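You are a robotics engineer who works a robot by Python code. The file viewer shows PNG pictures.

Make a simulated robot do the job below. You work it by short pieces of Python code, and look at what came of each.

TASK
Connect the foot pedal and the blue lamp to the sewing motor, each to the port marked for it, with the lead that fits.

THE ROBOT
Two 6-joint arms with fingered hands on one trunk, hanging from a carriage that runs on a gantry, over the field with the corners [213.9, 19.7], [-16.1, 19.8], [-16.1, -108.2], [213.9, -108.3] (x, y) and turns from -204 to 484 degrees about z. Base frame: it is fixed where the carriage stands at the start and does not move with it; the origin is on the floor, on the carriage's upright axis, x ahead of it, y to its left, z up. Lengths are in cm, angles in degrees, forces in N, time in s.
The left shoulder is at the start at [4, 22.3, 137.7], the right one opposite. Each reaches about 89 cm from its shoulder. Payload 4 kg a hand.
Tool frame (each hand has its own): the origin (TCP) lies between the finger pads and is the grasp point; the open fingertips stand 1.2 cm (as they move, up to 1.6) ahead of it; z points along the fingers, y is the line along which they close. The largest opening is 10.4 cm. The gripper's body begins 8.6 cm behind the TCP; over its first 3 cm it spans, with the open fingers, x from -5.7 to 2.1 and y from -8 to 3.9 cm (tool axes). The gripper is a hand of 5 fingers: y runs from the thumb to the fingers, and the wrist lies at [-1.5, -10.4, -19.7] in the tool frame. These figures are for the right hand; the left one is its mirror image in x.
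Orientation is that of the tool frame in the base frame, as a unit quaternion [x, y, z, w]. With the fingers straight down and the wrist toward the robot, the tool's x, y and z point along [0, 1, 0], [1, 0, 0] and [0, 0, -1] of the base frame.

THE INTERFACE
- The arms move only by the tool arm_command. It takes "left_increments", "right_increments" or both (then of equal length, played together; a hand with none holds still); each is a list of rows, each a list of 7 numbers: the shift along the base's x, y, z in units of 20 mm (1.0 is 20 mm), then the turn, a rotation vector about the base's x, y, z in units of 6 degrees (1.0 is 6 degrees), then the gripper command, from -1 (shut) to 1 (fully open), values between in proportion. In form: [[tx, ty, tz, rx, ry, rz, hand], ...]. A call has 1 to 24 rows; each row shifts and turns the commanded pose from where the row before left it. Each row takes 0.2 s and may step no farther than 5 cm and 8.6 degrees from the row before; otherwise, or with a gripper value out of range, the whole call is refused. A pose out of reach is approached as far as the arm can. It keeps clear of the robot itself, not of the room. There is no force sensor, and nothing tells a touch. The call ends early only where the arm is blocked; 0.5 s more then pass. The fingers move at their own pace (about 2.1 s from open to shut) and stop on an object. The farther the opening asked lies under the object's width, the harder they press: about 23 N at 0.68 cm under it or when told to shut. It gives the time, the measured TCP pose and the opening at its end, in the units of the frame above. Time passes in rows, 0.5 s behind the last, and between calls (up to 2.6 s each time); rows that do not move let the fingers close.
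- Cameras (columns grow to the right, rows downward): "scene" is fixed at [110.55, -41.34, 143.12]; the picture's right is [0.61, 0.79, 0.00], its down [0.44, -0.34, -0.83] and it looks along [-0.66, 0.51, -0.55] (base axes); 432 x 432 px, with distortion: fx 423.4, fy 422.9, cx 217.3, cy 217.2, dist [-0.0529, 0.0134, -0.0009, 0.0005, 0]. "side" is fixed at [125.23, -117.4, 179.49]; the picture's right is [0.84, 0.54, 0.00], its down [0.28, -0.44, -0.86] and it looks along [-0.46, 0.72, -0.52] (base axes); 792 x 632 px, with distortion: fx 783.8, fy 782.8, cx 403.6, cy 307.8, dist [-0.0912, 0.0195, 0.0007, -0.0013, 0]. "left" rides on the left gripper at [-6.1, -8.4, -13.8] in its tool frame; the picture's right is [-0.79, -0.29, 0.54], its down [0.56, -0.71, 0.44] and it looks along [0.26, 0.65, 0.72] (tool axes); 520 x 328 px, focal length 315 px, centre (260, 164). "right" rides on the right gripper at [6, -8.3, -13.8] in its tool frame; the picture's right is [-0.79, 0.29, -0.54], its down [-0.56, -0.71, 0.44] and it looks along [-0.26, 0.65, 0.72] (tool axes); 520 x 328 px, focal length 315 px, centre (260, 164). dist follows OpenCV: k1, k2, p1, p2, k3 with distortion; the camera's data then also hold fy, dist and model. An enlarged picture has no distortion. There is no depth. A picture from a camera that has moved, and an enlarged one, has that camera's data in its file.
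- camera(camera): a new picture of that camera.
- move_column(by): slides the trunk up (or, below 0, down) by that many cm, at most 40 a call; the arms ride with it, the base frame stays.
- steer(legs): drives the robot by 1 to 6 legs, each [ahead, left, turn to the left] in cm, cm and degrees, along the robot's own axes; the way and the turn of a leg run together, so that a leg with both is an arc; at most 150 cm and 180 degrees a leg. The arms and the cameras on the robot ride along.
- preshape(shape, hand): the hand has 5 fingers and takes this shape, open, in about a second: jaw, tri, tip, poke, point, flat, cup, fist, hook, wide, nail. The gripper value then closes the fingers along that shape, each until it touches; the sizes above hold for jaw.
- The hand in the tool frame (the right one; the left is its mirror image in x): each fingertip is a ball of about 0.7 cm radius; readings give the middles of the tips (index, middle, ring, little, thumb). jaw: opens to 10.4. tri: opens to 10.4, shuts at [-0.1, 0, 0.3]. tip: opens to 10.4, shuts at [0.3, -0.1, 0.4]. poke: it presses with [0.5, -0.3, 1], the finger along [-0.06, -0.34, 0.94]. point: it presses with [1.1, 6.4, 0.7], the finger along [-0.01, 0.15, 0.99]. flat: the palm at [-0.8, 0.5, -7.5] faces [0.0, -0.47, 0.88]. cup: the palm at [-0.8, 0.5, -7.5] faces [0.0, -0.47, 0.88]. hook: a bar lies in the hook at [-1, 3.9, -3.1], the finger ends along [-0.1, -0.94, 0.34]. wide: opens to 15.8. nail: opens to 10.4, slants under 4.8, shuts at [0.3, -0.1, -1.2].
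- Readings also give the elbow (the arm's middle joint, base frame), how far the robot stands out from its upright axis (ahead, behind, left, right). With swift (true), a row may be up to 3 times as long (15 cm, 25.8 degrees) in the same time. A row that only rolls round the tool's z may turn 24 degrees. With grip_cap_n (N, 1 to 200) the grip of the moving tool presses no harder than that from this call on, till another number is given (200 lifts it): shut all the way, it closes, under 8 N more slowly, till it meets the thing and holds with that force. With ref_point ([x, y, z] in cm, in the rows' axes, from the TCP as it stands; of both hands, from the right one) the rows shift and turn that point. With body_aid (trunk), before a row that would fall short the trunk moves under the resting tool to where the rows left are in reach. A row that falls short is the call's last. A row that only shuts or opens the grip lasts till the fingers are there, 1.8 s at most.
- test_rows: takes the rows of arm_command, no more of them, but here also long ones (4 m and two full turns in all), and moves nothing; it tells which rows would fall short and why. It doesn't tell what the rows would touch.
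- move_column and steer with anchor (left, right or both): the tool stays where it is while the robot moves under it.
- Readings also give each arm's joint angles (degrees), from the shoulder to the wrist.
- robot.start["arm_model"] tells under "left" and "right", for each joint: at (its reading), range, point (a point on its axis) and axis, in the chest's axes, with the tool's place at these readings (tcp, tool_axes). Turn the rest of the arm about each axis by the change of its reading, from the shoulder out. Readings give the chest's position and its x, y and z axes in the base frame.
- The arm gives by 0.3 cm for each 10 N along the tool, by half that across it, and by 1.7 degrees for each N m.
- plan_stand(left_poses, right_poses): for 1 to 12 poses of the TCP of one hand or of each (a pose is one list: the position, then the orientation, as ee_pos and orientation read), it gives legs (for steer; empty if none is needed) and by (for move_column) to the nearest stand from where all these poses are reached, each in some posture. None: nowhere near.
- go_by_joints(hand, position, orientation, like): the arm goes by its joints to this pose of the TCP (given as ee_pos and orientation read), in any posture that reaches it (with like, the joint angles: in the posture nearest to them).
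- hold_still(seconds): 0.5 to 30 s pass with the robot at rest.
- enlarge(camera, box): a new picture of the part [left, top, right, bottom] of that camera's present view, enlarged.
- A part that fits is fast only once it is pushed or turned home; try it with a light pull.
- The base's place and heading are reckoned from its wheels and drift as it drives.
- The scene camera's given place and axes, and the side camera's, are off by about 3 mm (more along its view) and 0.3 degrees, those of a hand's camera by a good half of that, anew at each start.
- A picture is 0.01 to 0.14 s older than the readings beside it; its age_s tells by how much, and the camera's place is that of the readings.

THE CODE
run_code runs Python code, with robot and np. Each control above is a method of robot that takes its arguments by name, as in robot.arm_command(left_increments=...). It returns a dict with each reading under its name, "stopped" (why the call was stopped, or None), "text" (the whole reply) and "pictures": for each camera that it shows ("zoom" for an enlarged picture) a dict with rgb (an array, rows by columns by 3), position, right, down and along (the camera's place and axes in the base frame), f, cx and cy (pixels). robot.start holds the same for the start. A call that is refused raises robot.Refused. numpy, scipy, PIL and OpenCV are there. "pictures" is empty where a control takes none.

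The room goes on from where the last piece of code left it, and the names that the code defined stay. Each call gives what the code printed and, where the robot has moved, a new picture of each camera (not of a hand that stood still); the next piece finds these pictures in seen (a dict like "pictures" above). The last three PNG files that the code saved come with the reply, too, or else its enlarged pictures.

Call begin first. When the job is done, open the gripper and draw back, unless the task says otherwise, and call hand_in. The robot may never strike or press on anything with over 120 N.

Request:
begin()

```text
The code runs in /workdir/runs/start0.
clock: 0.0
left_ee_pos: [59.28, 42.44, 109.59]
left_orientation: [0.707, 0.707, -0.001, 0.0]
left_gripper_width: 10.35
left_shape: jaw
left_fingertips: [[-1.07, 5.84, 0.28], [0.99, 5.87, 0.37], [3.07, 5.91, -0.03], [5.48, 5.49, -1.77], [0.04, -5.91, 0.14]]
left_joint angles: [30.4, 27.2, 0.0, 96.9, 27.0, -89.5, 3.1]
left_elbow: [22.37, 37.85, 112.94]
right_ee_pos: [49.15, -38.24, 109.57]
right_orientation: [0.707, 0.708, -0.001, 0.0]
right_gripper_width: 10.37
right_shape: jaw
right_fingertips: [[1.12, 5.75, 0.28], [-1.08, 5.86, 0.35], [-3.16, 5.91, -0.05], [-5.49, 5.54, -1.83], [-0.08, -5.91, 0.16]]
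right_joint angles: [11.8, 35.3, 0.0, 123.6, 31.5, -93.1, 18.6]
right_elbow: [12.88, -42.19, 110.65]
trunk travel left (down, up): [-55.0, 25.0]
robot x, y, heading: [0.24, 0.1, 0.2]
stands out: [66.8, 9.4, 48.7, 49.8]
chest position: [-0.02, 0.05, 137.64]
chest axes: [[1.0, 0.0, 0.0], [0.0, 1.0, 0.0], [0.0, 0.0, 1.0]]
at 0 s; pictures: scene, right, left, side
```

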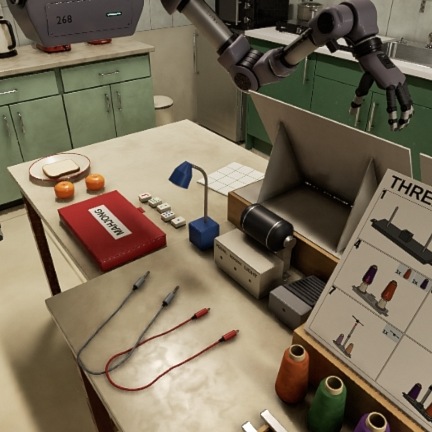

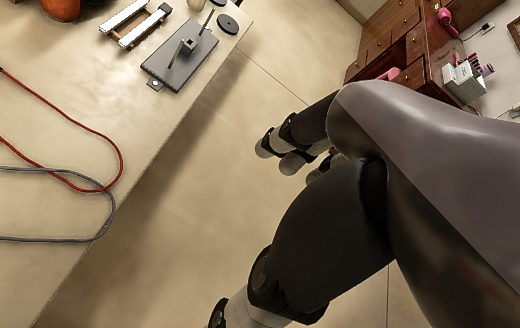

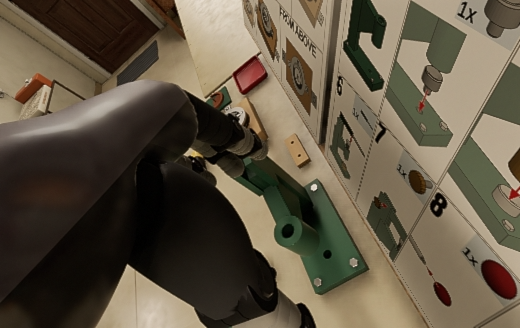

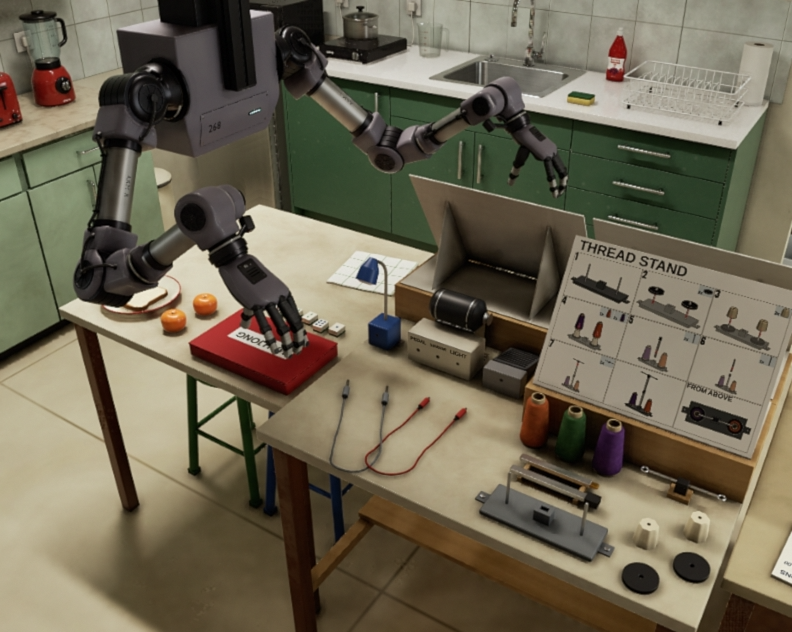

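```python
import json
from PIL import Image
print(robot.start.keys())
print(robot.start['arm_model'])
def save(r,name,key='zoom'):
    Image.fromarray(r['pictures'][key]['rgb']).save(name)
r=robot.enlarge(camera='side',box=[350,260,560,420]); save(r,'a.png'); print(r['text'])
r=robot.enlarge(camera='scene',box=[170,190,330,350]); save(r,'b.png')
r=robot.enlarge(camera='scene',box=[70,250,260,410]); save(r,'c.png')
print({k:v for k,v in r['pictures']['zoom'].items() if k!='rgb'}, r['pictures']['zoom']['rgb'].shape)
```

```text
dict_keys(['stopped', 'text', 'clock', 'left_ee_pos', 'left_orientation', 'left_gripper_width', 'left_shape', 'left_fingertips', 'left_joint angles', 'left_elbow', 'right_ee_pos', 'right_orientation', 'right_gripper_width', 'right_shape', 'right_fingertips', 'right_joint angles', 'right_elbow', 'trunk travel left (down, up)', 'robot x, y, heading', 'stands out', 'chest position', 'chest axes', 'pictures', 'arm_model'])
{'left': {'at': [30.35, 27.22, 0.0, 96.89, 27.02, -89.48, 3.14], 'range': [[-66.0, 170.0], [-23.0, 147.0], [0.0, 0.0], [2.0, 144.0], [-164.0, 164.0], [-115.0, 115.0], [-172.0, 172.0]], 'point': [[4.0, 15.24, 0.0], [4.0, 22.3, 0.0], [8.64, 27.02, -7.92], [22.07, 38.04, -24.88], [31.67, 38.87, -21.13], [48.81, 43.97, -8.45], [52.12, 43.97, -12.85]], 'axis': [[0.0, -1.0, 0.0], [0.863, 0.0, 0.5053], [0.0, 0.0, 0.0], [0.2311, -0.8892, -0.3948], [-0.8028, 0.0549, -0.5937], [-0.0438, -0.9985, -0.0331], [-0.6018, -0.0001, 0.7986]], 'slides': [False, False, False, False, False, False, False], 'tcp': [59.25, 42.47, -28.18], 'tool_axes': [[0.0, 1.0, 0.0001], [1.0, 0.0, 0.0], [0.0, 0.0001, -1.0]]}, 'right': {'at': [11.78, 35.28, 0.0, 123.58, 31.54, -93.08, 18.63], 'range': [[-66.0, 170.0], [-23.0, 147.0], [0.0, 0.0], [2.0, 144.0], [-164.0, 164.0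], [-115.0, 115.0], [-172.0, 172.0]], 'point': [[4.0, -15.23, 0.0], [4.0, -22.3, 0.0], [5.72, -28.26, -8.25], [12.7, -42.17, -26.88], [21.91, -40.47, -22.51], [38.7, -39.69, -8.44], [42.01, -39.69, -12.84]], 'axis': [[0.0, -1.0, 0.0], [-0.9789, 0.0, -0.2041], [0.0, 0.0, 0.0], [-0.1179, -0.8164, 0.5654], [0.7234, 0.3194, 0.6121], [0.2554, -0.9475, 0.1926], [0.6017, -0.0002, -0.7987]], 'slides': [False, False, False, False, False, False, False], 'tcp': [49.14, -38.2, -28.17], 'tool_axes': [[-0.0003, 1.0, -0.0004], [1.0, 0.0003, -0.0002], [-0.0002, -0.0004, -1.0]]}}
3.75 times; it has an f, cx and cy of its own
{'position': array([110.55, -41.34, 143.12]), 'right': array([0.6071, 0.7946, 0.    ]), 'down': array([ 0.4385, -0.335 , -0.8339]), 'along': array([-0.6627,  0.5063, -0.5519]), 'f': 946.4, 'cx': 335.3, 'cy': -40.6, 'age_s': 0.037} (432, 432, 3)
at 0 s; pictures: a.png, b.png, c.png
```

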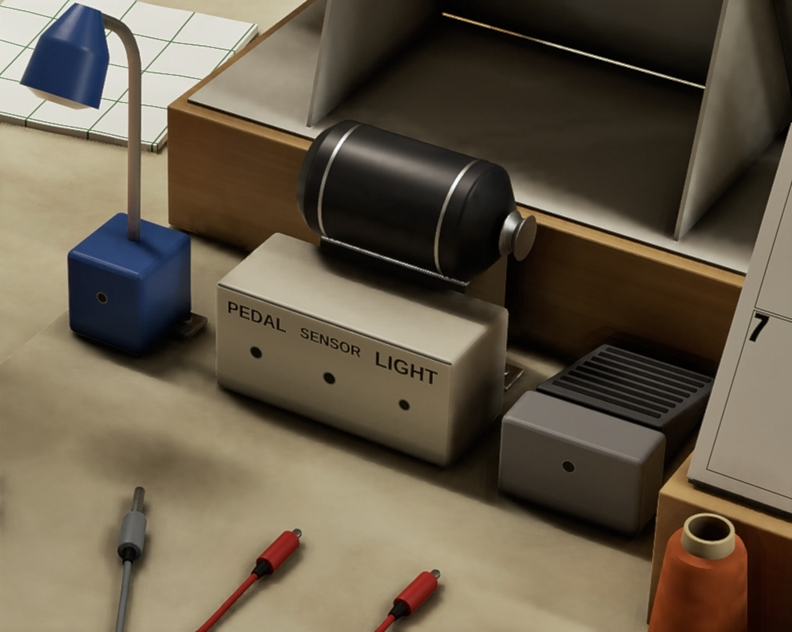

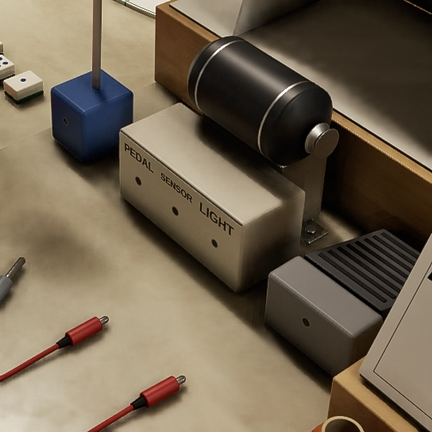

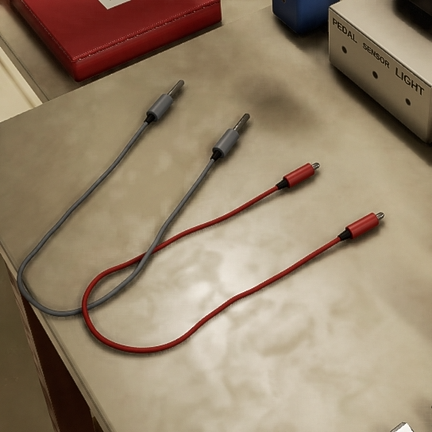

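```python
Z={}
def zoom(cam,box,name):
    r=robot.enlarge(camera=cam,box=box); save(r,name); Z[name]=r['pictures']['zoom']; return r['pictures']['zoom']
p=zoom('side',[355,300,487,405],'a.png'); print({k:v for k,v in p.items() if k!='rgb'})
p=zoom('side',[430,320,562,425],'b.png')
p=zoom('side',[335,365,475,440],'c.png')
```

```text
{'position': array([ 125.23, -117.4 ,  179.49]), 'right': array([0.8427, 0.5384, 0.    ]), 'down': array([ 0.2786, -0.436 , -0.8557]), 'along': array([-0.4608,  0.7211, -0.5174]), 'f': 4692.9, 'cx': 290.9, 'cy': 47.3, 'age_s': 0.027}
at 0 s; pictures: a.png, b.png, c.png
```

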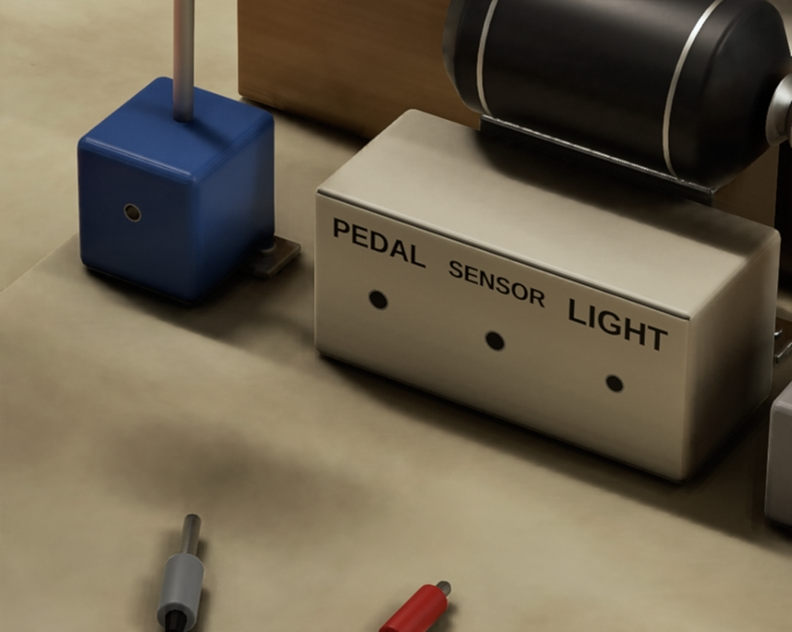

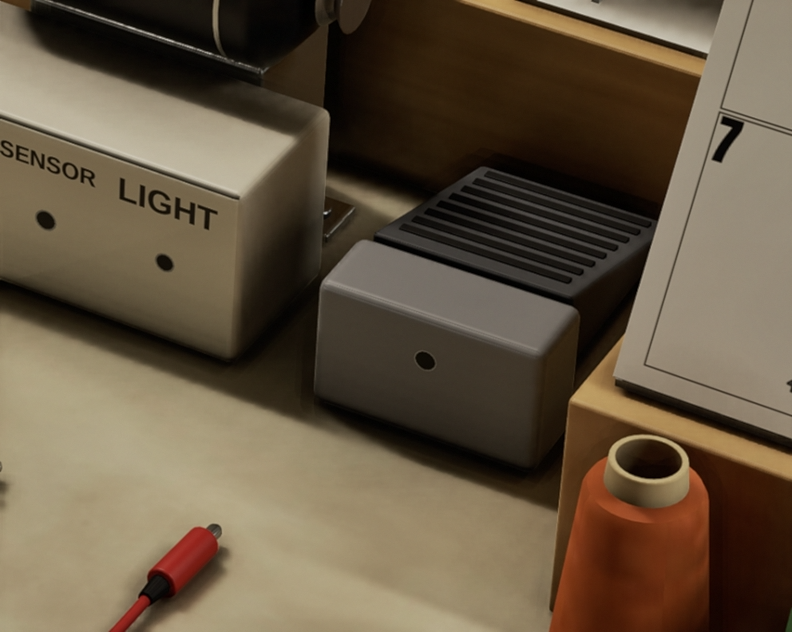

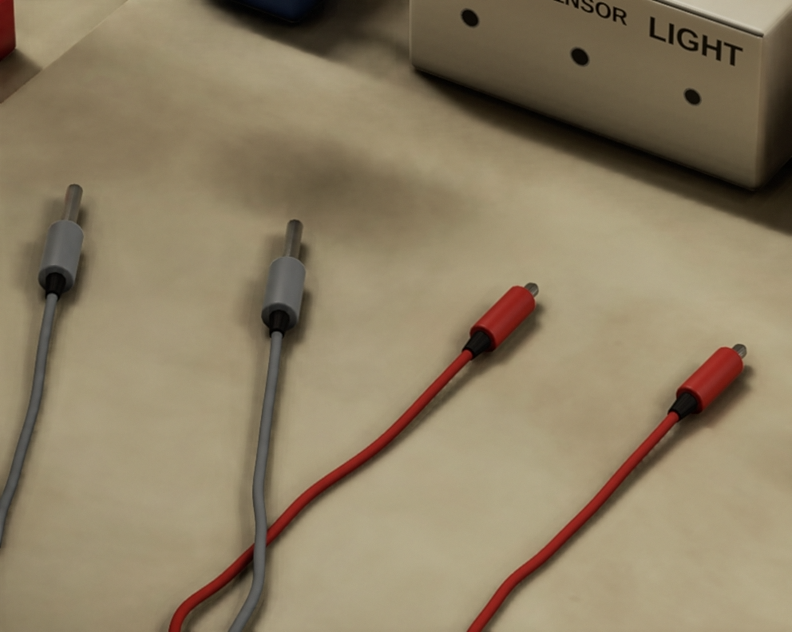

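```python
Z['sA']=Z['a.png'];Z['sB']=Z['b.png'];Z['sC']=Z['c.png']
p=zoom('scene',[185,215,265,295],'a.png'); Z['cA']=p
p=zoom('scene',[240,255,320,335],'b.png'); Z['cB']=p
p=zoom('scene',[125,255,250,360],'c.png'); Z['cC']=p
for n in 'abc':
    im=Image.open(n+'.png'); im.resize((im.width*2,im.height*2),Image.BICUBIC).save(n+'.png')
print(p['rgb'].shape)
```

```text
(432, 432, 3)
at 0 s; pictures: a.png, b.png, c.png
```

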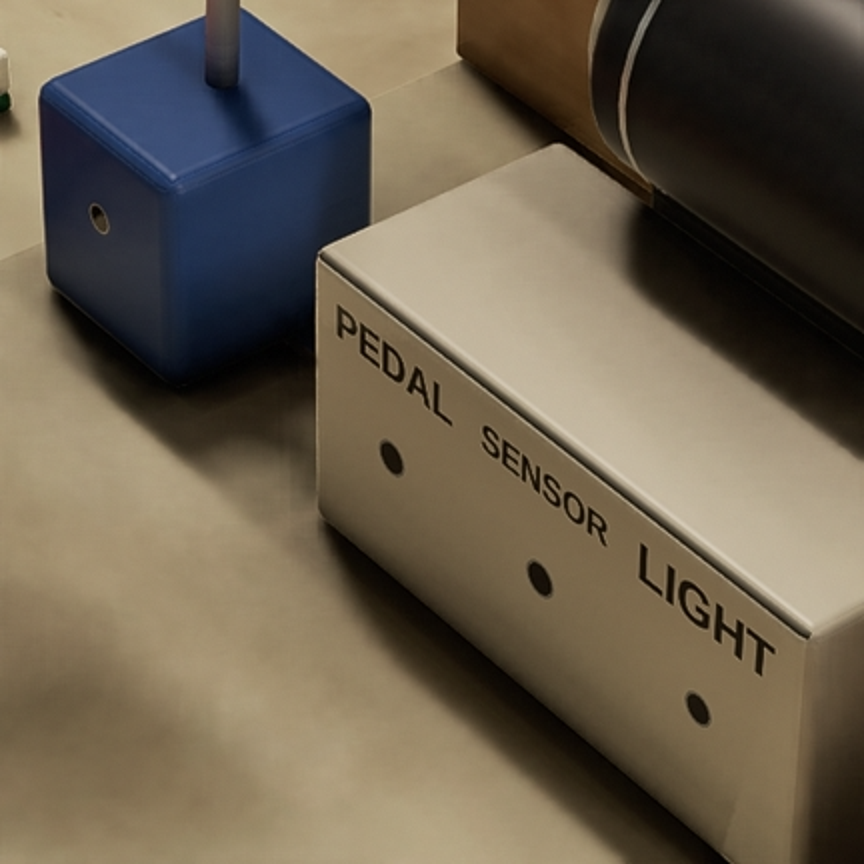

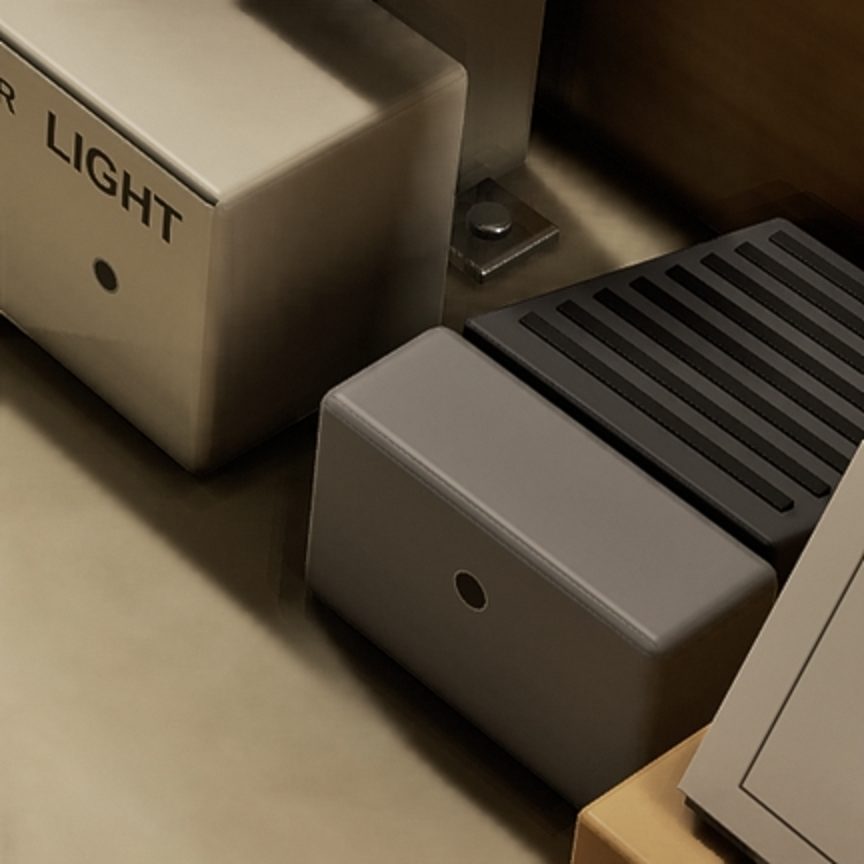

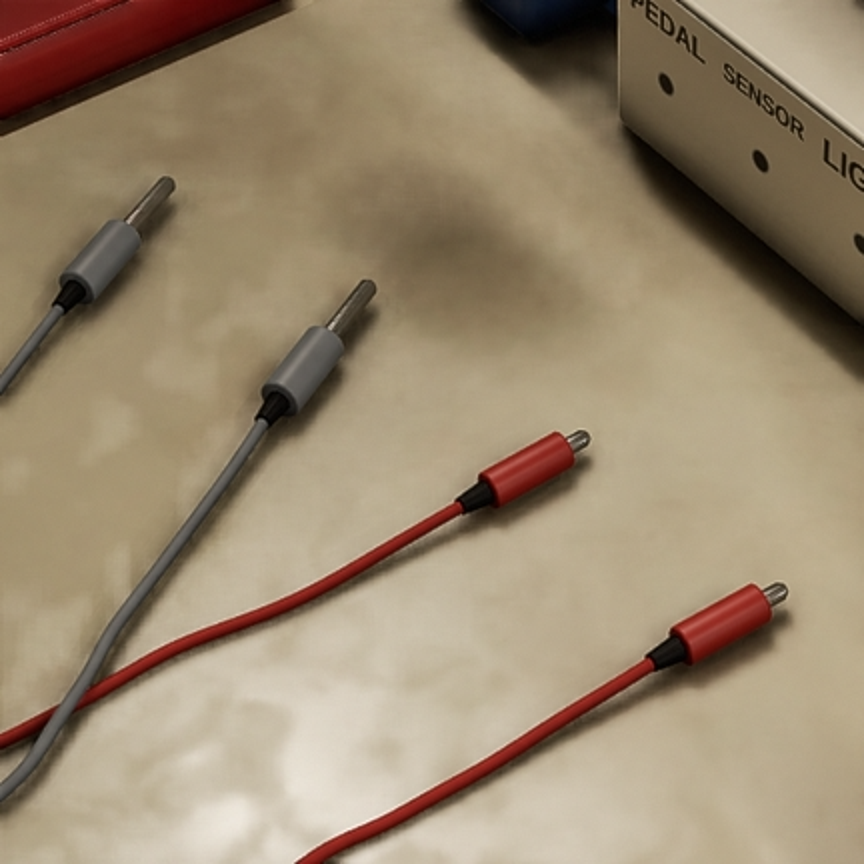

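```python
np.set_printoptions(precision=2,suppress=True,linewidth=160)
def ray(p,u,v):
    d=np.array(p['along'])+np.array(p['right'])*(u-p['cx'])/p['f']+np.array(p['down'])*(v-p['cy'])/p['f']
    return np.array(p['position'],float),d/np.linalg.norm(d)
def proj(p,X):
    d=np.array(X)-p['position']; z=d@p['along']
    return np.array([p['cx']+p['f']*(d@p['right'])/z,p['cy']+p['f']*(d@p['down'])/z])
def tri(*rays):
    A=np.zeros((3,3));b=np.zeros(3)
    for o,d in rays:
        M=np.eye(3)-np.outer(d,d);A+=M;b+=M@o
    X=np.linalg.solve(A,b)
    return X,[round(float(np.linalg.norm(np.cross(X-o,d))),2) for o,d in rays]
def onz(r,z):
    o,d=r; return o+d*(z-o[2])/d[2]
def h(u): return (u+0.5)/2-0.5
def T(n,a,ua,b,ub):
    X,e=tri(ray(Z[a],*ua),ray(Z[b],h(ub[0]),h(ub[1]))); print(n,X,e); return X
P={}
P['lamp']=T('lamp','sA',(132.5,212.5),'cA',(99,218))
P['mP']=T('mP','sA',(378,299.5),'cA',(391.5,457.5))
P['mS']=T('mS','sA',(495,341),'cA',(540,579))
P['mL']=T('mL','sA',(614.5,383.5),'cA',(698.5,708.5))
P['ped']=T('ped','sB',(425,360),'cB',(471,591))
T('box TL','sA',(317,191),'cA',(320,255))
T('box TR','sA',(690,319),'cA',(812,637))
T('box BL','sA',(317,352),'cA',(321,518))
T('box BR','sB',(232,360),'cB',(200,473))
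T('box back L','sA',(411,109),'cA',(556,143))
T('lamp TL','sA',(80,143),'cA',(42,91))
T('lamp TR','sA',(193,180),'cA',(177,188))
T('lamp Tback','sA',(273,114),'cA',(370,104))
T('lamp BR','sA',(192,304),'cA',(177,385))
T('ped TL','sB',(322,284),'cB',(325,400))
T('ped TR','sB',(541,355),'cB',(655,650))
T('ped BL','sB',(316,398),'cB',(310,592))
T('wood corner','sB',(569,402),'cB',(579,812))
for n,a,b,c,d,e,f in [('g1',(75,187),(168,183),(67,225),(126,232),(55,283),(76,288)),('g2',(295,222),(369,286),(289,262),(329,338),(279,319),(277,402)),
  ('r1',(535,287),(587,436),(523,294),(565,447),(482,341),(488,490)),('r2',(743,348),(785,589),(731,355),(761,600),(688,402),(681,646))]:
    P[n+'tip']=T(n+' tip','sC',a,'cC',b);P[n+'front']=T(n+' front','sC',c,'cC',d);P[n+'back']=T(n+' back','sC',e,'cC',f)
    v=P[n+'tip']-P[n+'back'];print(' dir',np.degrees(np.arctan2(v[1],v[0])),np.linalg.norm(v),np.linalg.norm(P[n+'front']-P[n+'back']))
```

```text
lamp [39.32  5.81 81.37] [0.01, 0.01]
mP [50.35  5.8  81.39] [0.02, 0.02]
mS [55.39  5.78 81.41] [0.02, 0.02]
mL [60.4   5.77 81.42] [0.02, 0.02]
ped [71.11  5.38 81.53] [0.04, 0.04]
box TL [47.52  6.02 85.05] [0.04, 0.04]
box TR [63.17  6.03 85.1 ] [0.03, 0.03]
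box BL [47.6   5.95 77.86] [0.06, 0.06]
box BR [63.23  6.   78.02] [0.03, 0.03]
box back L [47.65 12.48 85.3 ] [0.02, 0.02]
lamp TL [36.8   6.02 83.5 ] [0.04, 0.04]
lamp TR [41.8   6.3  83.42] [0.02, 0.02]
lamp Tback [41.92 11.7  83.55] [0.03, 0.03]
lamp BR [41.75  6.19 77.81] [0.01, 0.01]
ped TL [66.87  5.53 83.07] [0.05, 0.05]
ped TR [75.32  5.55 83.36] [0.01, 0.01]
ped BL [66.96  5.5  78.08] [0.07, 0.07]
wood corner [78.98 -0.63 86.72] [0.0, 0.0]
g1 tip [41.54 -8.63 78.57] [0.05, 0.05]
g1 front [ 42.93 -11.    78.74] [0.12, 0.12]
g1 back [ 44.1  -13.49  78.3 ] [0.05, 0.05]
 dir 117.76678147982534 5.5027457151130275 2.789646948536464
g2 tip [49.92 -6.01 78.61] [0.07, 0.07]
g2 front [51.23 -8.36 78.74] [0.1, 0.1]
g2 back [ 52.54 -11.07  78.51] [0.01, 0.01]
 dir 117.41952641925353 5.701770834984463 3.01900629303583
r1 tip [59.45 -4.3  78.45] [0.01, 0.01]
r1 front [59.49 -5.17 78.65] [0.07, 0.07]
r1 back [59.32 -7.87 78.27] [0.02, 0.02]
 dir 87.92747878050434 3.581766592696856 2.7285489933684186
r2 tip [67.73 -3.36 78.49] [0.02, 0.02]
r2 front [67.77 -4.32 78.78] [0.06, 0.06]
r2 back [67.42 -6.9  78.28] [0.01, 0.01]
 dir 85.00280254513743 3.5588811736607324 2.6573110258988097
at 0 s; pictures: none, as the robot has not moved
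```

```python
Z['sD']=zoom('side',[340,235,510,370],'a.png')
Z['cD']=zoom('scene',[155,150,305,300],'b.png')
im=Image.open('b.png'); im.resize((im.width*2,im.height*2),Image.BICUBIC).save('b.png')
Z['sE']=zoom('side',[200,180,360,380],'c.png')
```

```text
at 0 s; pictures: a.png, b.png, c.png
```

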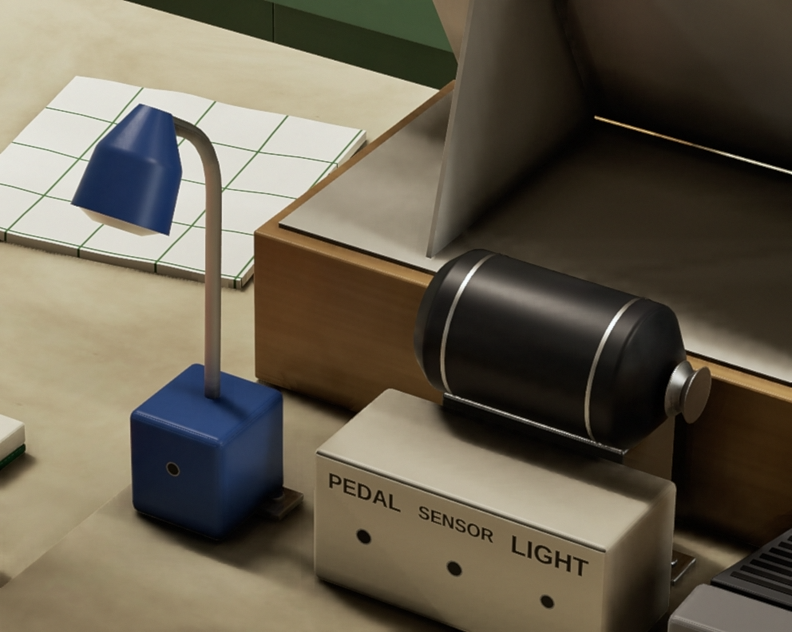

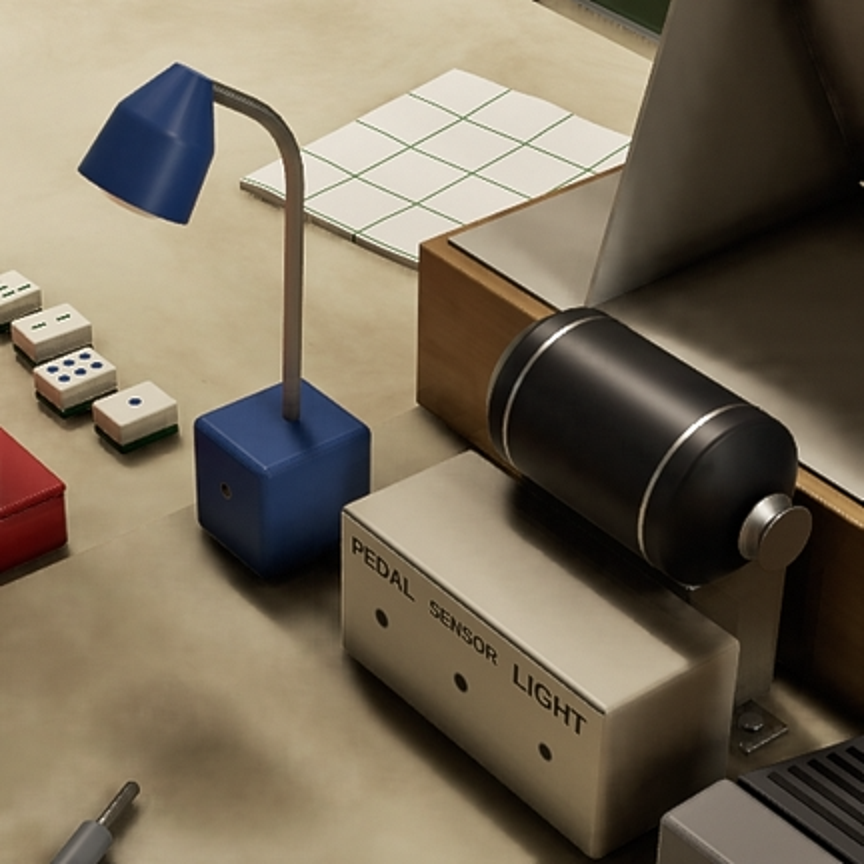

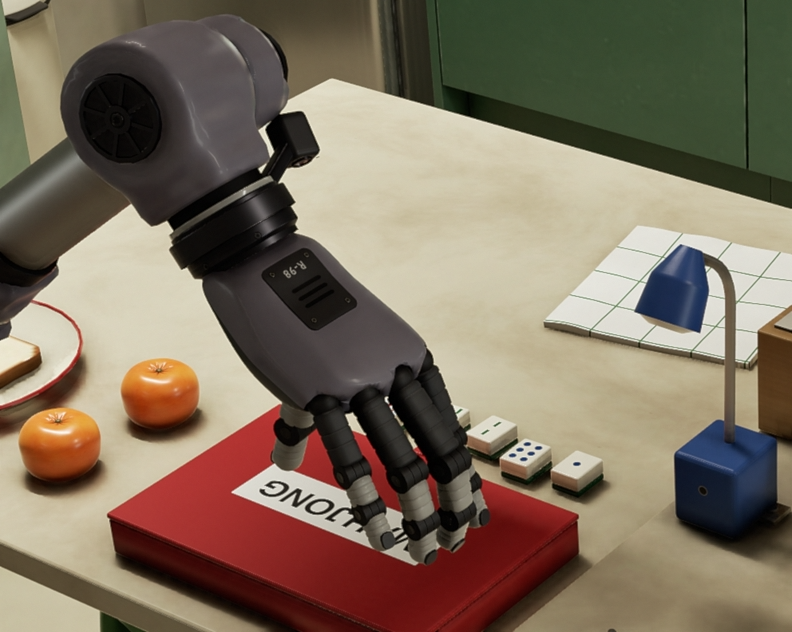

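```python
T('lamp stem base','sD',(212,396),'cD',(291,417))
T('lamp head top','sD',(155,108),'cD',(195,72))
T('lamp head rim centre','sD',(121,219),'cD',(134,198))
T('pulley','sD',(697,394),'cD',(785,535))
T('wood L','sD',(255,234),'cD',(419,245))
T('wood Lb','sD',(256,379),'cD',(417,402))
for s in ['tri','tip','nail','jaw']:
    r=robot.preshape(shape=s,hand='right'); print(s,r['right_fingertips'],r['right_gripper_width'])
print(r['text'])
```

```text
lamp stem base [39.3   9.35 83.74] [0.01, 0.01]
lamp head top [ 39.13   5.23 101.52] [0.05, 0.05]
lamp head rim centre [39.32  2.04 97.16] [0.08, 0.08]
pulley [63.12 14.68 89.1 ] [0.02, 0.02]
wood L [35.02 19.84 86.69] [0.01, 0.01]
wood Lb [34.95 19.92 77.84] [0.05, 0.05]
tri [[1.12, 5.75, 0.28], [-1.08, 5.86, 0.35], [-2.59, -0.7, -5.03], [-4.21, -1.12, -5.46], [-0.08, -5.91, 0.16]] 10.39
tip [[1.11, 5.68, 0.32], [-1.11, -0.36, -4.19], [-2.58, -0.65, -5.48], [-4.16, -1.07, -6.19], [-0.08, -5.91, 0.16]] 9.9
nail [[1.1, 5.81, 0.28], [-0.96, -0.42, -4.7], [-2.58, -0.65, -5.48], [-4.16, -1.07, -6.19], [-0.04, -6.03, 0.22]] 10.41
jaw [[1.1, 5.81, 0.28], [-1.03, 5.21, 0.4], [-3.09, 5.5, 0.27], [-5.33, 4.73, -1.58], [-0.04, -6.03, 0.22]] 10.11
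clock: 3.6
left_ee_pos: [59.29, 42.44, 109.59]
left_orientation: [0.707, 0.707, -0.001, 0.0]
left_gripper_width: 10.35
left_shape: jaw
left_fingertips: [[-1.07, 5.84, 0.28], [0.99, 5.87, 0.37], [3.07, 5.91, -0.03], [5.48, 5.49, -1.77], [0.04, -5.91, 0.14]]
left_joint angles: [30.3, 27.2, 0.0, 96.9, 27.0, -89.5, 3.1]
left_elbow: [22.37, 37.85, 112.94]
right_ee_pos: [49.15, -38.23, 109.56]
right_orientation: [0.707, 0.708, -0.001, 0.0]
right_gripper_width: 10.11
right_shape: jaw
right_fingertips: [[1.1, 5.81, 0.28], [-1.03, 5.21, 0.4], [-3.09, 5.5, 0.27], [-5.33, 4.73, -1.58], [-0.04, -6.03, 0.22]]
right_joint angles: [11.8, 35.3, 0.0, 123.6, 31.6, -93.1, 18.6]
right_elbow: [12.88, -42.19, 110.65]
trunk travel left (down, up): [-55.0, 25.0]
robot x, y, heading: [0.24, 0.1, 0.2]
stands out: [66.8, 9.4, 48.7, 49.8]
chest position: [-0.02, 0.05, 137.64]
chest axes: [[1.0, 0.0, 0.0], [0.0, 1.0, 0.0], [0.0, 0.0, 1.0]]
at 4 s; pictures: scene, side
```

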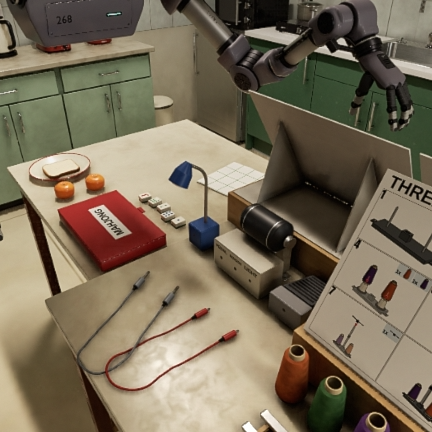

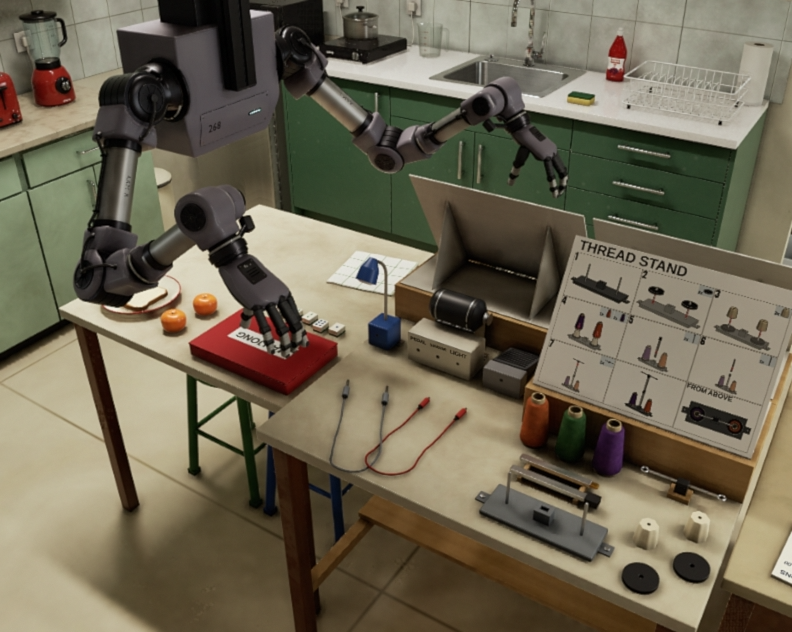

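```python
import cv2
from scipy.spatial.transform import Rotation as Rot
from scipy.optimize import least_squares
S0=robot.start['pictures']
print({k:v for k,v in S0['side'].items() if k!='rgb'})
def rayd(p,u,v):
    if 'dist' in p and p['dist'] is not None:
        K=np.array([[p['f'],0,p['cx']],[0,p.get('fy',p['f']),p['cy']],[0,0,1]],float)
        x,y=cv2.undistortPoints(np.array([[[u,v]]],float),K,np.array(p['dist'],float))[0,0]
        d=np.array(p['along'])+x*np.array(p['right'])+y*np.array(p['down']); return np.array(p['position'],float),d/np.linalg.norm(d)
    return ray(p,u,v)
for n,a,b in [('mid board TL',(410,175),(247,91)),('mid board TR',(585,215),(410,149)),('thread TL',(575,235),(388,168)),('cone top',(538,396),(297,351)),('table corner',(255,430),(45,300)),('mahjong',(337,343),(166,234)),('mahjong2',(289,381),(104,260))]:
    print(n,*tri(rayd(S0['side'],*a),rayd(S0['scene'],*b)))
for n,a in [('grey loop',(350,471)),('red loop',(390,474)),('table edge',(500,550))]:
    print(n,onz(rayd(S0['side'],*a),77.9))
AM=robot.start['arm_model']
def fk(hand,q):
    m=AM[hand]; R=np.eye(3); t=np.zeros(3); pts=[]
    for i in range(7):
        p=np.array(m['point'][i]); pts.append(R@p+t)
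        a=np.array(m['axis'][i])
        if np.linalg.norm(a)<0.1: continue
        Ri=Rot.from_rotvec(a/np.linalg.norm(a)*np.radians(q[i]-m['at'][i])).as_matrix()
        t=R@(p-Ri@p)+t; R=R@Ri
    return R@np.array(m['tcp'])+t, R@np.array(m['tool_axes']).T, np.array(pts)
IDX=[0,1,3,4,5,6]
def ik(hand,pos,Rm,base,q0=None):
    # base=(x,y,heading,chest z)
    Rb=Rot.from_euler('z',base[2],degrees=True).as_matrix(); tb=np.array([base[0],base[1],base[3]])
    p=Rb.T@(np.array(pos)-tb); Rt=Rb.T@Rm
    m=AM[hand]; lo=np.array(m['range'])[IDX,0]; hi=np.array(m['range'])[IDX,1]
    q0=np.array(m['at'] if q0 is None else q0,float)
    def f(x):
        q=np.zeros(7); q[IDX]=x; a,R,_=fk(hand,q)
        return np.r_[a-p,Rot.from_matrix(R@Rt.T).as_rotvec()*20]
    s=least_squares(f,np.clip(q0[IDX],lo+1,hi-1),bounds=(lo,hi),max_nfev=60)
    q=np.zeros(7); q[IDX]=s.x
    pts=fk(hand,q)[2]@Rb.T+tb
    return q,np.linalg.norm(s.fun),pts,min((s.x-lo).min(),(hi-s.x).min())
R0=np.array([[0,1,0],[1,0,0],[0,0,-1]],float).T
def Rh(yaw=0,pitch=0,roll=0):
    # right hand; plug along +y turned by yaw; pitch>0 wrist back; roll>0 wrist toward +x
    return Rot.from_euler('z',yaw,degrees=True).as_matrix()@Rot.from_euler('y',roll,degrees=True).as_matrix()@Rot.from_euler('x',pitch,degrees=True).as_matrix()@R0
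print(Rh(0,8,30)@np.array([-1.5,-10.4,-19.7]))
poses={'lamp':([39.3,4,81.4],Rh(0,8,-25)),'mP':([50.35,4,81.4],Rh(0,8,30)),'mL':([60.4,4,81.4],Rh(0,8,30)),'ped':([71.1,3.6,81.5],Rh(0,8,5)),
'g1':([43.5,-12.5,79],Rh(27,8,0)),'g2':([52,-10,79],Rh(27,8,0)),'r1':([59.4,-7,79],Rh(-2,8,0)),'r2':([67.6,-6,79],Rh(-5,8,0))}
for base in [(25,-45,90,130),(25,-40,90,135),(15,-35,60,130),(15,-25,45,135),(10,-30,45,130),(15,-10,20,135)]:
    print(base)
    for n,(p,R) in poses.items():
        q,e,pts,mg=ik('right',p,R,base); print('  ',n,q.round(0),round(e,2),'elbow',pts[3].round(0),'wrist',pts[5].round(0),round(mg))
```

```text
{'position': array([ 125.23, -117.4 ,  179.49]), 'right': array([0.84, 0.54, 0.  ]), 'down': array([ 0.28, -0.44, -0.86]), 'along': array([-0.46,  0.72, -0.52]), 'f': 783.8, 'cx': 403.6, 'cy': 307.8, 'fy': 782.8, 'dist': array([-0.09,  0.02,  0.  , -0.  ,  0.  ]), 'model': 'radial', 'age_s': 0.027}
mid board TL [ 36.53  24.02 113.53] [0.19, 0.19]
mid board TR [ 78.04  24.98 113.52] [0.17, 0.17]
thread TL [ 79.28  16.78 112.78] [0.05, 0.05]
cone top [83.53 -5.   89.14] [0.09, 0.09]
table corner [ 34.48 -30.95  77.08] [0.02, 0.02]
mahjong [29.44  3.4  77.09] [0.02, 0.02]
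mahjong2 [ 29.86 -14.64  77.37] [0.01, 0.01]
grey loop [ 58.09 -30.91  77.9 ]
red loop [ 64.83 -27.55  77.9 ]
table edge [ 90.41 -33.02  77.9 ]
[ 0.64 -4.23 21.91]
(25, -45, 90, 130)
   lamp [ 28. -23.   0.  31. -82. -94. 128.] 5.52 elbow [ 34. -24. 103.] wrist [25.  4. 91.] 0
   mP [ 13.  -4.   0.  93. -11. -99.  93.] 0.0 elbow [ 45. -31.  97.] wrist [ 51.  -0. 103.] 16
   mL [ 13.  12.   0.  92.   5. -98.  93.] 0.0 elbow [ 54. -31.  98.] wrist [ 61.  -0. 103.] 17
   ped [ 12.  14.   0.  84. -18. -88.  90.] 0.0 elbow [ 56. -31.  98.] wrist [ 62.  -1. 102.] 27
   g1 [-22. -23.   0. 111. -41. -63.  61.] 5.09 elbow [ 34. -50.  99.] wrist [ 43. -20.  98.] 0
   g2 [-19. -18.   0. 110. -46. -65.  66.] 0.0 elbow [ 37. -49.  98.] wrist [ 45. -19.  98.] 5
   r1 [ -6.  -6.   0. 100. -43. -87.  93.] 0.0 elbow [ 44. -42.  96.] wrist [ 49. -11.  98.] 17
   r2 [ -4.   8.   0.  97. -30. -90.  98.] 0.0 elbow [ 52. -40.  96.] wrist [57. -9. 98.] 25
(25, -40, 90, 135)
   lamp [ 18. -23.   0.  33. -87. -90. 135.] 5.32 elbow [ 34. -23. 106.] wrist [25.  2. 91.] 0
   mP [  3.  -4.   0.  95. -11. -92.  93.] 0.0 elbow [ 45. -31. 101.] wrist [ 51.  -0. 103.] 19
   mL [  3.  12.   0.  94.   5. -91.  95.] 0.0 elbow [ 55. -31. 102.] wrist [ 61.  -0. 103.] 24
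   ped [  3.  14.   0.  86. -18. -82.  95.] 0.0 elbow [ 56. -31. 102.] wrist [ 62.  -1. 102.] 33
   g1 [-32. -23.   0. 103. -53. -45.  77.] 4.03 elbow [ 34. -50. 107.] wrist [ 41. -22.  96.] 0
   g2 [-27. -16.   0. 106. -48. -56.  75.] 0.0 elbow [ 38. -48. 104.] wrist [ 45. -19.  98.] 7
   r1 [-14.  -6.   0.  98. -44. -79. 100.] 0.0 elbow [ 44. -42. 101.] wrist [ 49. -11.  98.] 17
   r2 [-12.   8.   0.  95. -30. -82. 103.] 0.0 elbow [ 52. -40. 101.] wrist [57. -9. 98.] 31
(15, -35, 60, 130)
   lamp [  -8.  -23.    0.   62. -134.  -44.  144.] 12.35 elbow [ 24. -37.  98.] wrist [ 29. -10.  84.] 0
   mP [ 18. -21.   0.  81. -23. -91.  67.] 0.0 elbow [ 32. -25. 100.] wrist [ 51.  -0. 103.] 2
   mL [ 27.  -8.   0.  73. -10. -90.  66.] 0.0 elbow [ 41. -25. 101.] wrist [ 61.  -0. 103.] 15
   ped [ 27.  -5.   0.  65. -30. -71.  69.] 0.0 elbow [ 43. -25. 101.] wrist [ 62.  -1. 102.] 18
   g1 [-23. -23.   0. 116. -17. -56.  22.] 5.59 elbow [ 20. -44. 100.] wrist [ 44. -24.  97.] 0
   g2 [-14. -23.   0. 108. -33. -56.  32.] 0.15 elbow [ 22. -40.  99.] wrist [ 45. -19.  98.] 0
   r1 [ -0. -17.   0.  92. -47. -69.  69.] 0.0 elbow [ 29. -35.  97.] wrist [ 49. -11.  98.] 6
   r2 [  9.  -6.   0.  84. -38. -72.  73.] 0.0 elbow [ 37. -34.  97.] wrist [57. -9. 98.] 17
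(15, -25, 45, 135)
   lamp [ -28.  -23.    0.  100.  153.   13. -147.] 11.67 elbow [ 16. -37. 106.] wrist [ 32. -13.  93.] 0
   mP [ 12. -23.   0.  79. -18. -84.  53.] 2.85 elbow [ 31. -22. 105.] wrist [ 55.  -1. 102.] 0
   mL [ 21. -16.   0.  70. -17. -82.  55.] 0.0 elbow [ 37. -21. 105.] wrist [ 61.  -0. 103.] 7
   ped [ 23. -13.   0.  61. -36. -60.  62.] 0.0 elbow [ 39. -21. 105.] wrist [ 62.  -1. 102.] 10
   g1 [-32. -23.   0. 113.  -5. -43.   3.] 4.45 elbow [ 14. -38. 107.] wrist [ 41. -25.  97.] 0
   g2 [-20. -23.   0. 105. -22. -46.  15.] 0.54 elbow [ 18. -34. 104.] wrist [ 45. -19.  98.] 0
   r1 [ -7. -21.   0.  88. -49. -53.  61.] 0.0 elbow [ 24. -30. 103.] wrist [ 49. -11.  98.] 2
   r2 [  5. -12.   0.  78. -41. -57.  65.] 0.0 elbow [ 33. -29. 102.] wrist [57. -9. 98.] 11
(10, -30, 45, 130)
   lamp [ -16.  -23.    0.   75. -151.  -23.  154.] 11.92 elbow [ 15. -37.  99.] wrist [ 28. -12.  85.] 0
   mP [ 24. -23.   0.  70. -20. -88.  57.] 1.62 elbow [ 30. -22. 102.] wrist [ 53.  -1. 103.] 0
   mL [ 35. -15.   0.  57. -14. -83.  57.] 0.0 elbow [ 38. -22. 105.] wrist [ 61.  -0. 103.] 8
   ped [ 37. -12.   0.  47. -33. -61.  63.] 0.0 elbow [ 40. -22. 105.] wrist [ 62.  -1. 102.] 11
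   g1 [-20. -23.   0. 115.  -9. -58.   6.] 4.78 elbow [ 14. -39.  99.] wrist [ 42. -25.  97.] 0
   g2 [ -8. -23.   0. 105. -23. -58.  15.] 0.44 elbow [ 18. -35.  98.] wrist [ 45. -19.  98.] 0
   r1 [  5. -20.   0.  85. -46. -62.  58.] 0.0 elbow [ 24. -30.  98.] wrist [ 49. -11.  98.] 3
   r2 [ 17. -12.   0.  72. -39. -63.  63.] 0.0 elbow [ 33. -29.  99.] wrist [57. -9. 98.] 11
(15, -10, 20, 135)
   lamp [ -40.  -23.    0.   89.  163.  -23. -169.] 7.78 elbow [  5. -23. 109.] wrist [23. -9. 87.] 0
   mP [  6. -23.   0.  84.  -5. -88.  26.] 7.32 elbow [ 28. -15. 104.] wrist [ 58.  -7. 100.] 0
   mL [ 19. -23.   0.  69. -15. -82.  32.] 2.5 elbow [ 34. -12. 106.] wrist [ 64.  -2. 102.] 0
   ped [ 19. -23.   0.  63. -32. -54.  37.] 0.83 elbow [ 34. -12. 106.] wrist [ 63.  -1. 101.] 0
   g1 [-36. -23.   0. 120.   7. -51. -27.] 1.21 elbow [  7. -22. 108.] wrist [ 37. -23.  98.] 0
   g2 [-21. -22.   0. 111.  -2. -54. -19.] 0.0 elbow [ 14. -20. 104.] wrist [ 45. -19.  98.] 1
   r1 [-10. -23.   0.  94. -27. -47.  24.] 1.76 elbow [ 20. -18. 103.] wrist [ 50. -13.  98.] 0
   r2 [  3. -20.   0.  80. -35. -48.  37.] 0.0 elbow [ 27. -17. 103.] wrist [57. -9. 98.] 3
at 4 s; pictures: none, as the robot has not moved
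```

```python
import itertools,time
poses['g1']=([43.5,-12.5,79],Rh(27,8,0))
res=[];t0=time.time()
for base in itertools.product([0,10,20,30,40],[-50,-42,-34],[80,95,110,125],[130,138]):
    mg=[];ok=True
    for n in ['lamp','g1','ped','mP','r2']:
        p,R=poses[n]
        q,e,pts,m=ik('right',p,R,base,[10,0,0,90,-30,-90,90])
        if e>0.05: ok=False;break
        mg.append(min(m,q[3]-15))
    if ok: res.append((min(mg),base,np.round(mg)))
res.sort(key=lambda a:-a[0])
for x in res[:15]: print(x)
print(time.time()-t0)
```

```text
(np.float64(25.672998927772447), (10, -50, 110, 138), array([26., 34., 39., 42., 44.]))
(np.float64(23.105340205223374), (0, -42, 95, 130), array([23., 26., 45., 32., 46.]))
(np.float64(21.945029443245033), (10, -42, 110, 138), array([23., 22., 40., 39., 26.]))
(np.float64(19.08498993363493), (0, -34, 95, 138), array([22., 19., 44., 46., 39.]))
(np.float64(18.3784891916426), (10, -50, 110, 130), array([18., 25., 47., 38., 27.]))
(np.float64(16.74296142796972), (0, -42, 95, 138), array([23., 32., 17., 41., 48.]))
(np.float64(16.298483690167398), (20, -50, 110, 138), array([16., 19., 43., 33., 37.]))
(np.float64(15.197273965201365), (20, -50, 110, 130), array([15., 17., 33., 22., 26.]))
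(np.float64(15.085914579542113), (10, -50, 125, 138), array([18., 17., 28., 21., 15.]))
(np.float64(14.871789940912285), (10, -50, 95, 138), array([15., 25., 18., 36., 48.]))
(np.float64(14.569299940409152), (20, -50, 125, 138), array([15., 28., 26., 30., 19.]))
(np.float64(14.118598089630574), (0, -42, 110, 138), array([28., 14., 33., 35., 28.]))
(np.float64(13.19428792068164), (10, -50, 95, 130), array([13., 25., 42., 22., 34.]))
(np.float64(13.021622130475436), (0, -50, 110, 130), array([21., 13., 32., 46., 25.]))
(np.float64(12.700079740793699), (0, -34, 80, 138), array([13., 34., 27., 35., 51.]))
18.48918318748474
at 4 s; pictures: none, as the robot has not moved
```

```python
for base in [(12,-46,102,135),(10,-45,100,134),(8,-44,102,134)]:
    print(base)
    for n,(p,R) in poses.items():
        q,e,pts,mg=ik('right',p,R,base,[10,0,0,90,-30,-90,90]); print('  ',n,q.round(0),round(e,2),'elbow',pts[3].round(0),'wrist',pts[5].round(0),round(mg))
r=robot.move_column(by=20); print(r['stopped'],r['left_ee_pos'],r['right_ee_pos'],r['left_elbow'],r['right_elbow'])
r=robot.steer(legs=[[10,-45,0]]); print(r['stopped'],r['robot x, y, heading'])
```

```text
(12, -46, 102, 135)
   lamp [  9.  -7.   0.  62. -69. -89. 118.] 0.0 elbow [ 27. -30. 102.] wrist [22. -0. 95.] 16
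   mP [ -3.  32.   0.  92.  23. -84. 108.] 0.0 elbow [ 50. -32. 106.] wrist [ 51.  -0. 103.] 31
   mL [ -4.  44.   0.  81.  36. -75. 102.] 0.0 elbow [ 56. -31. 110.] wrist [ 61.  -0. 103.] 40
   ped [ -2.  41.   0.  71.   9. -70. 103.] 0.0 elbow [ 55. -31. 109.] wrist [ 62.  -1. 102.] 45
   g1 [-31.   3.   0. 109. -35. -66.  91.] 0.0 elbow [ 38. -52. 104.] wrist [ 36. -21.  98.] 26
   g2 [-32.  22.   0. 106. -20. -65.  98.] 0.0 elbow [ 48. -49. 106.] wrist [ 45. -19.  98.] 34
   r1 [-20.  28.   0.  95. -11. -82. 117.] 0.0 elbow [ 50. -42. 105.] wrist [ 49. -11.  98.] 33
   r2 [-20.  38.   0.  87.  -0. -75. 121.] 0.0 elbow [ 55. -39. 109.] wrist [57. -9. 98.] 40
(10, -45, 100, 134)
   lamp [  8.  -7.   0.  66. -69. -88. 115.] 0.0 elbow [ 26. -30. 101.] wrist [22. -0. 95.] 16
   mP [ -2.  33.   0.  93.  25. -85. 106.] 0.0 elbow [ 49. -32. 105.] wrist [ 51.  -0. 103.] 30
   mL [ -2.  44.   0.  81.  37. -75. 100.] 0.0 elbow [ 55. -31. 109.] wrist [ 61.  -0. 103.] 40
   ped [ -0.  42.   0.  70.  10. -69. 100.] 0.0 elbow [ 53. -30. 108.] wrist [ 62.  -1. 102.] 46
   g1 [-32.   6.   0. 111. -32. -66.  89.] 0.0 elbow [ 37. -52. 103.] wrist [ 36. -21.  98.] 29
   g2 [-33.  25.   0. 107. -18. -65.  98.] 0.0 elbow [ 48. -49. 106.] wrist [ 45. -19.  98.] 33
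   r1 [-21.  30.   0.  97.  -9. -81. 116.] 0.0 elbow [ 50. -42. 105.] wrist [ 49. -11.  98.] 34
   r2 [-20.  40.   0.  87.   2. -74. 119.] 0.0 elbow [ 54. -39. 108.] wrist [57. -9. 98.] 41
(8, -44, 102, 134)
   lamp [  4.  -3.   0.  71. -65. -88. 114.] 0.0 elbow [ 26. -31. 100.] wrist [22. -0. 95.] 20
   mP [ -9.  40.   0.  95.  31. -80. 111.] 0.0 elbow [ 51. -32. 108.] wrist [ 51.  -0. 103.] 35
   mL [-10.  51.   0.  82.  44. -70. 102.] 0.0 elbow [ 55. -31. 112.] wrist [ 61.  -0. 103.] 45
   ped [ -7.  47.   0.  71.  15. -66. 104.] 0.0 elbow [ 54. -30. 110.] wrist [ 62.  -1. 102.] 49
   g1 [-37.  12.   0. 113. -29. -66.  96.] 0.0 elbow [ 40. -51. 105.] wrist [ 36. -21.  98.] 29
   g2 [-39.  31.   0. 108. -16. -62. 106.] 0.0 elbow [ 50. -48. 109.] wrist [ 45. -19.  98.] 27
   r1 [-27.  36.   0.  98.  -4. -79. 123.] 0.0 elbow [ 51. -41. 108.] wrist [ 49. -11.  98.] 36
   r2 [-27.  46.   0.  88.   7. -71. 125.] 0.0 elbow [ 55. -38. 111.] wrist [57. -9. 98.] 39
None [59.19, 42.5, 129.47] [49.02, -38.22, 129.52] [21.99, 37.99, 132.73] [12.75, -42.21, 130.57]
None [10.17, -45.03, 0.2]
at 10 s; pictures: scene, right, left, side
```

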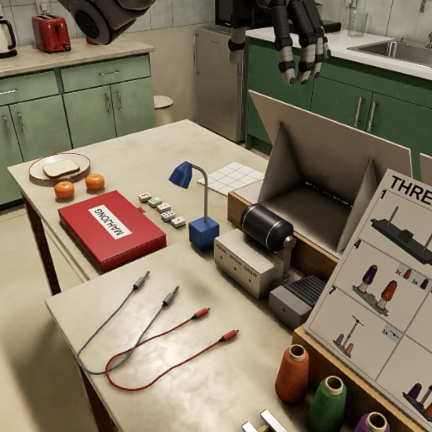

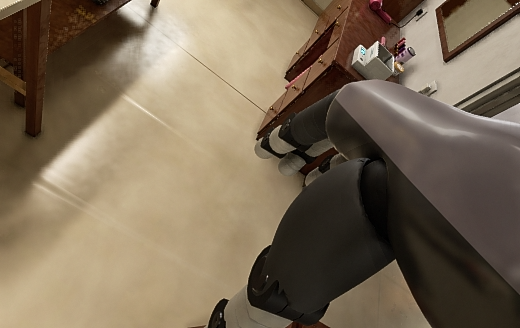

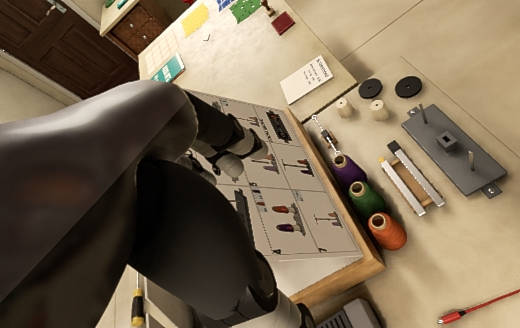

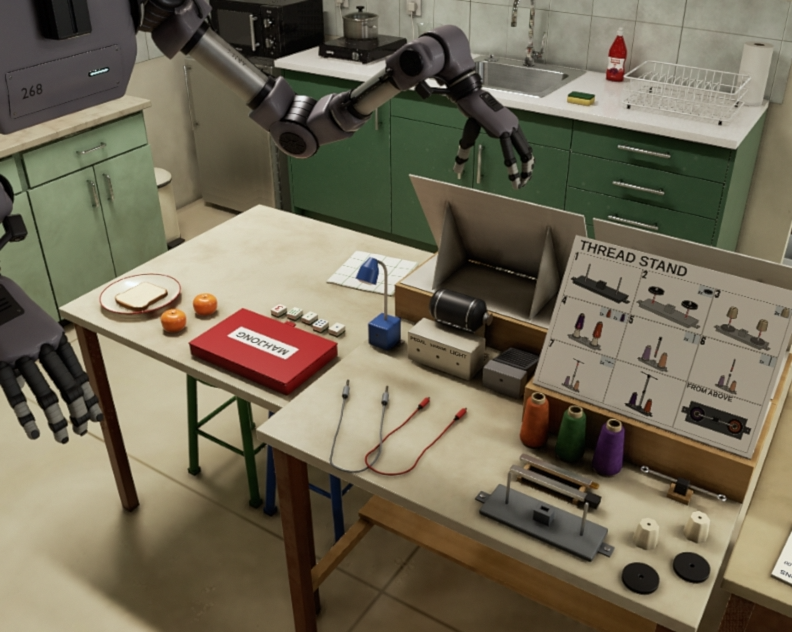

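```python
r=robot.steer(legs=[[0,0,100]]); print(r['text'])
```

```text
clock: 14.0
left_ee_pos: [-40.87, 6.98, 129.43]
left_orientation: [-0.076, 0.997, 0.0, 0.0]
left_gripper_width: 10.35
left_shape: jaw
left_fingertips: [[-1.07, 5.84, 0.28], [0.99, 5.87, 0.37], [3.07, 5.91, -0.03], [5.48, 5.49, -1.77], [0.04, -5.91, 0.14]]
left_joint angles: [30.3, 27.3, 0.0, 96.9, 27.1, -89.4, 3.2]
left_elbow: [-30.85, -28.97, 132.79]
right_ee_pos: [40.45, 9.32, 129.56]
right_orientation: [-0.077, 0.997, 0.0, 0.0]
right_gripper_width: 10.38
right_shape: jaw
right_fingertips: [[1.1, 5.81, 0.28], [-1.04, 5.89, 0.43], [-3.12, 5.97, 0.01], [-5.32, 5.3, -1.71], [-0.04, -6.03, 0.22]]
right_joint angles: [11.8, 35.2, 0.0, 123.5, 31.5, -93.1, 18.5]
right_elbow: [49.67, -26.16, 130.99]
trunk travel left (down, up): [-75.0, 5.0]
robot x, y, heading: [9.91, -45.14, 99.0]
stands out: [66.8, 9.4, 48.7, 49.7]
chest position: [10.08, -45.14, 157.72]
chest axes: [[-0.152, 0.9884, 0.0], [-0.9884, -0.152, 0.0001], [0.0001, 0.0, 1.0]]
at 14 s; pictures: scene, right, left, side
```

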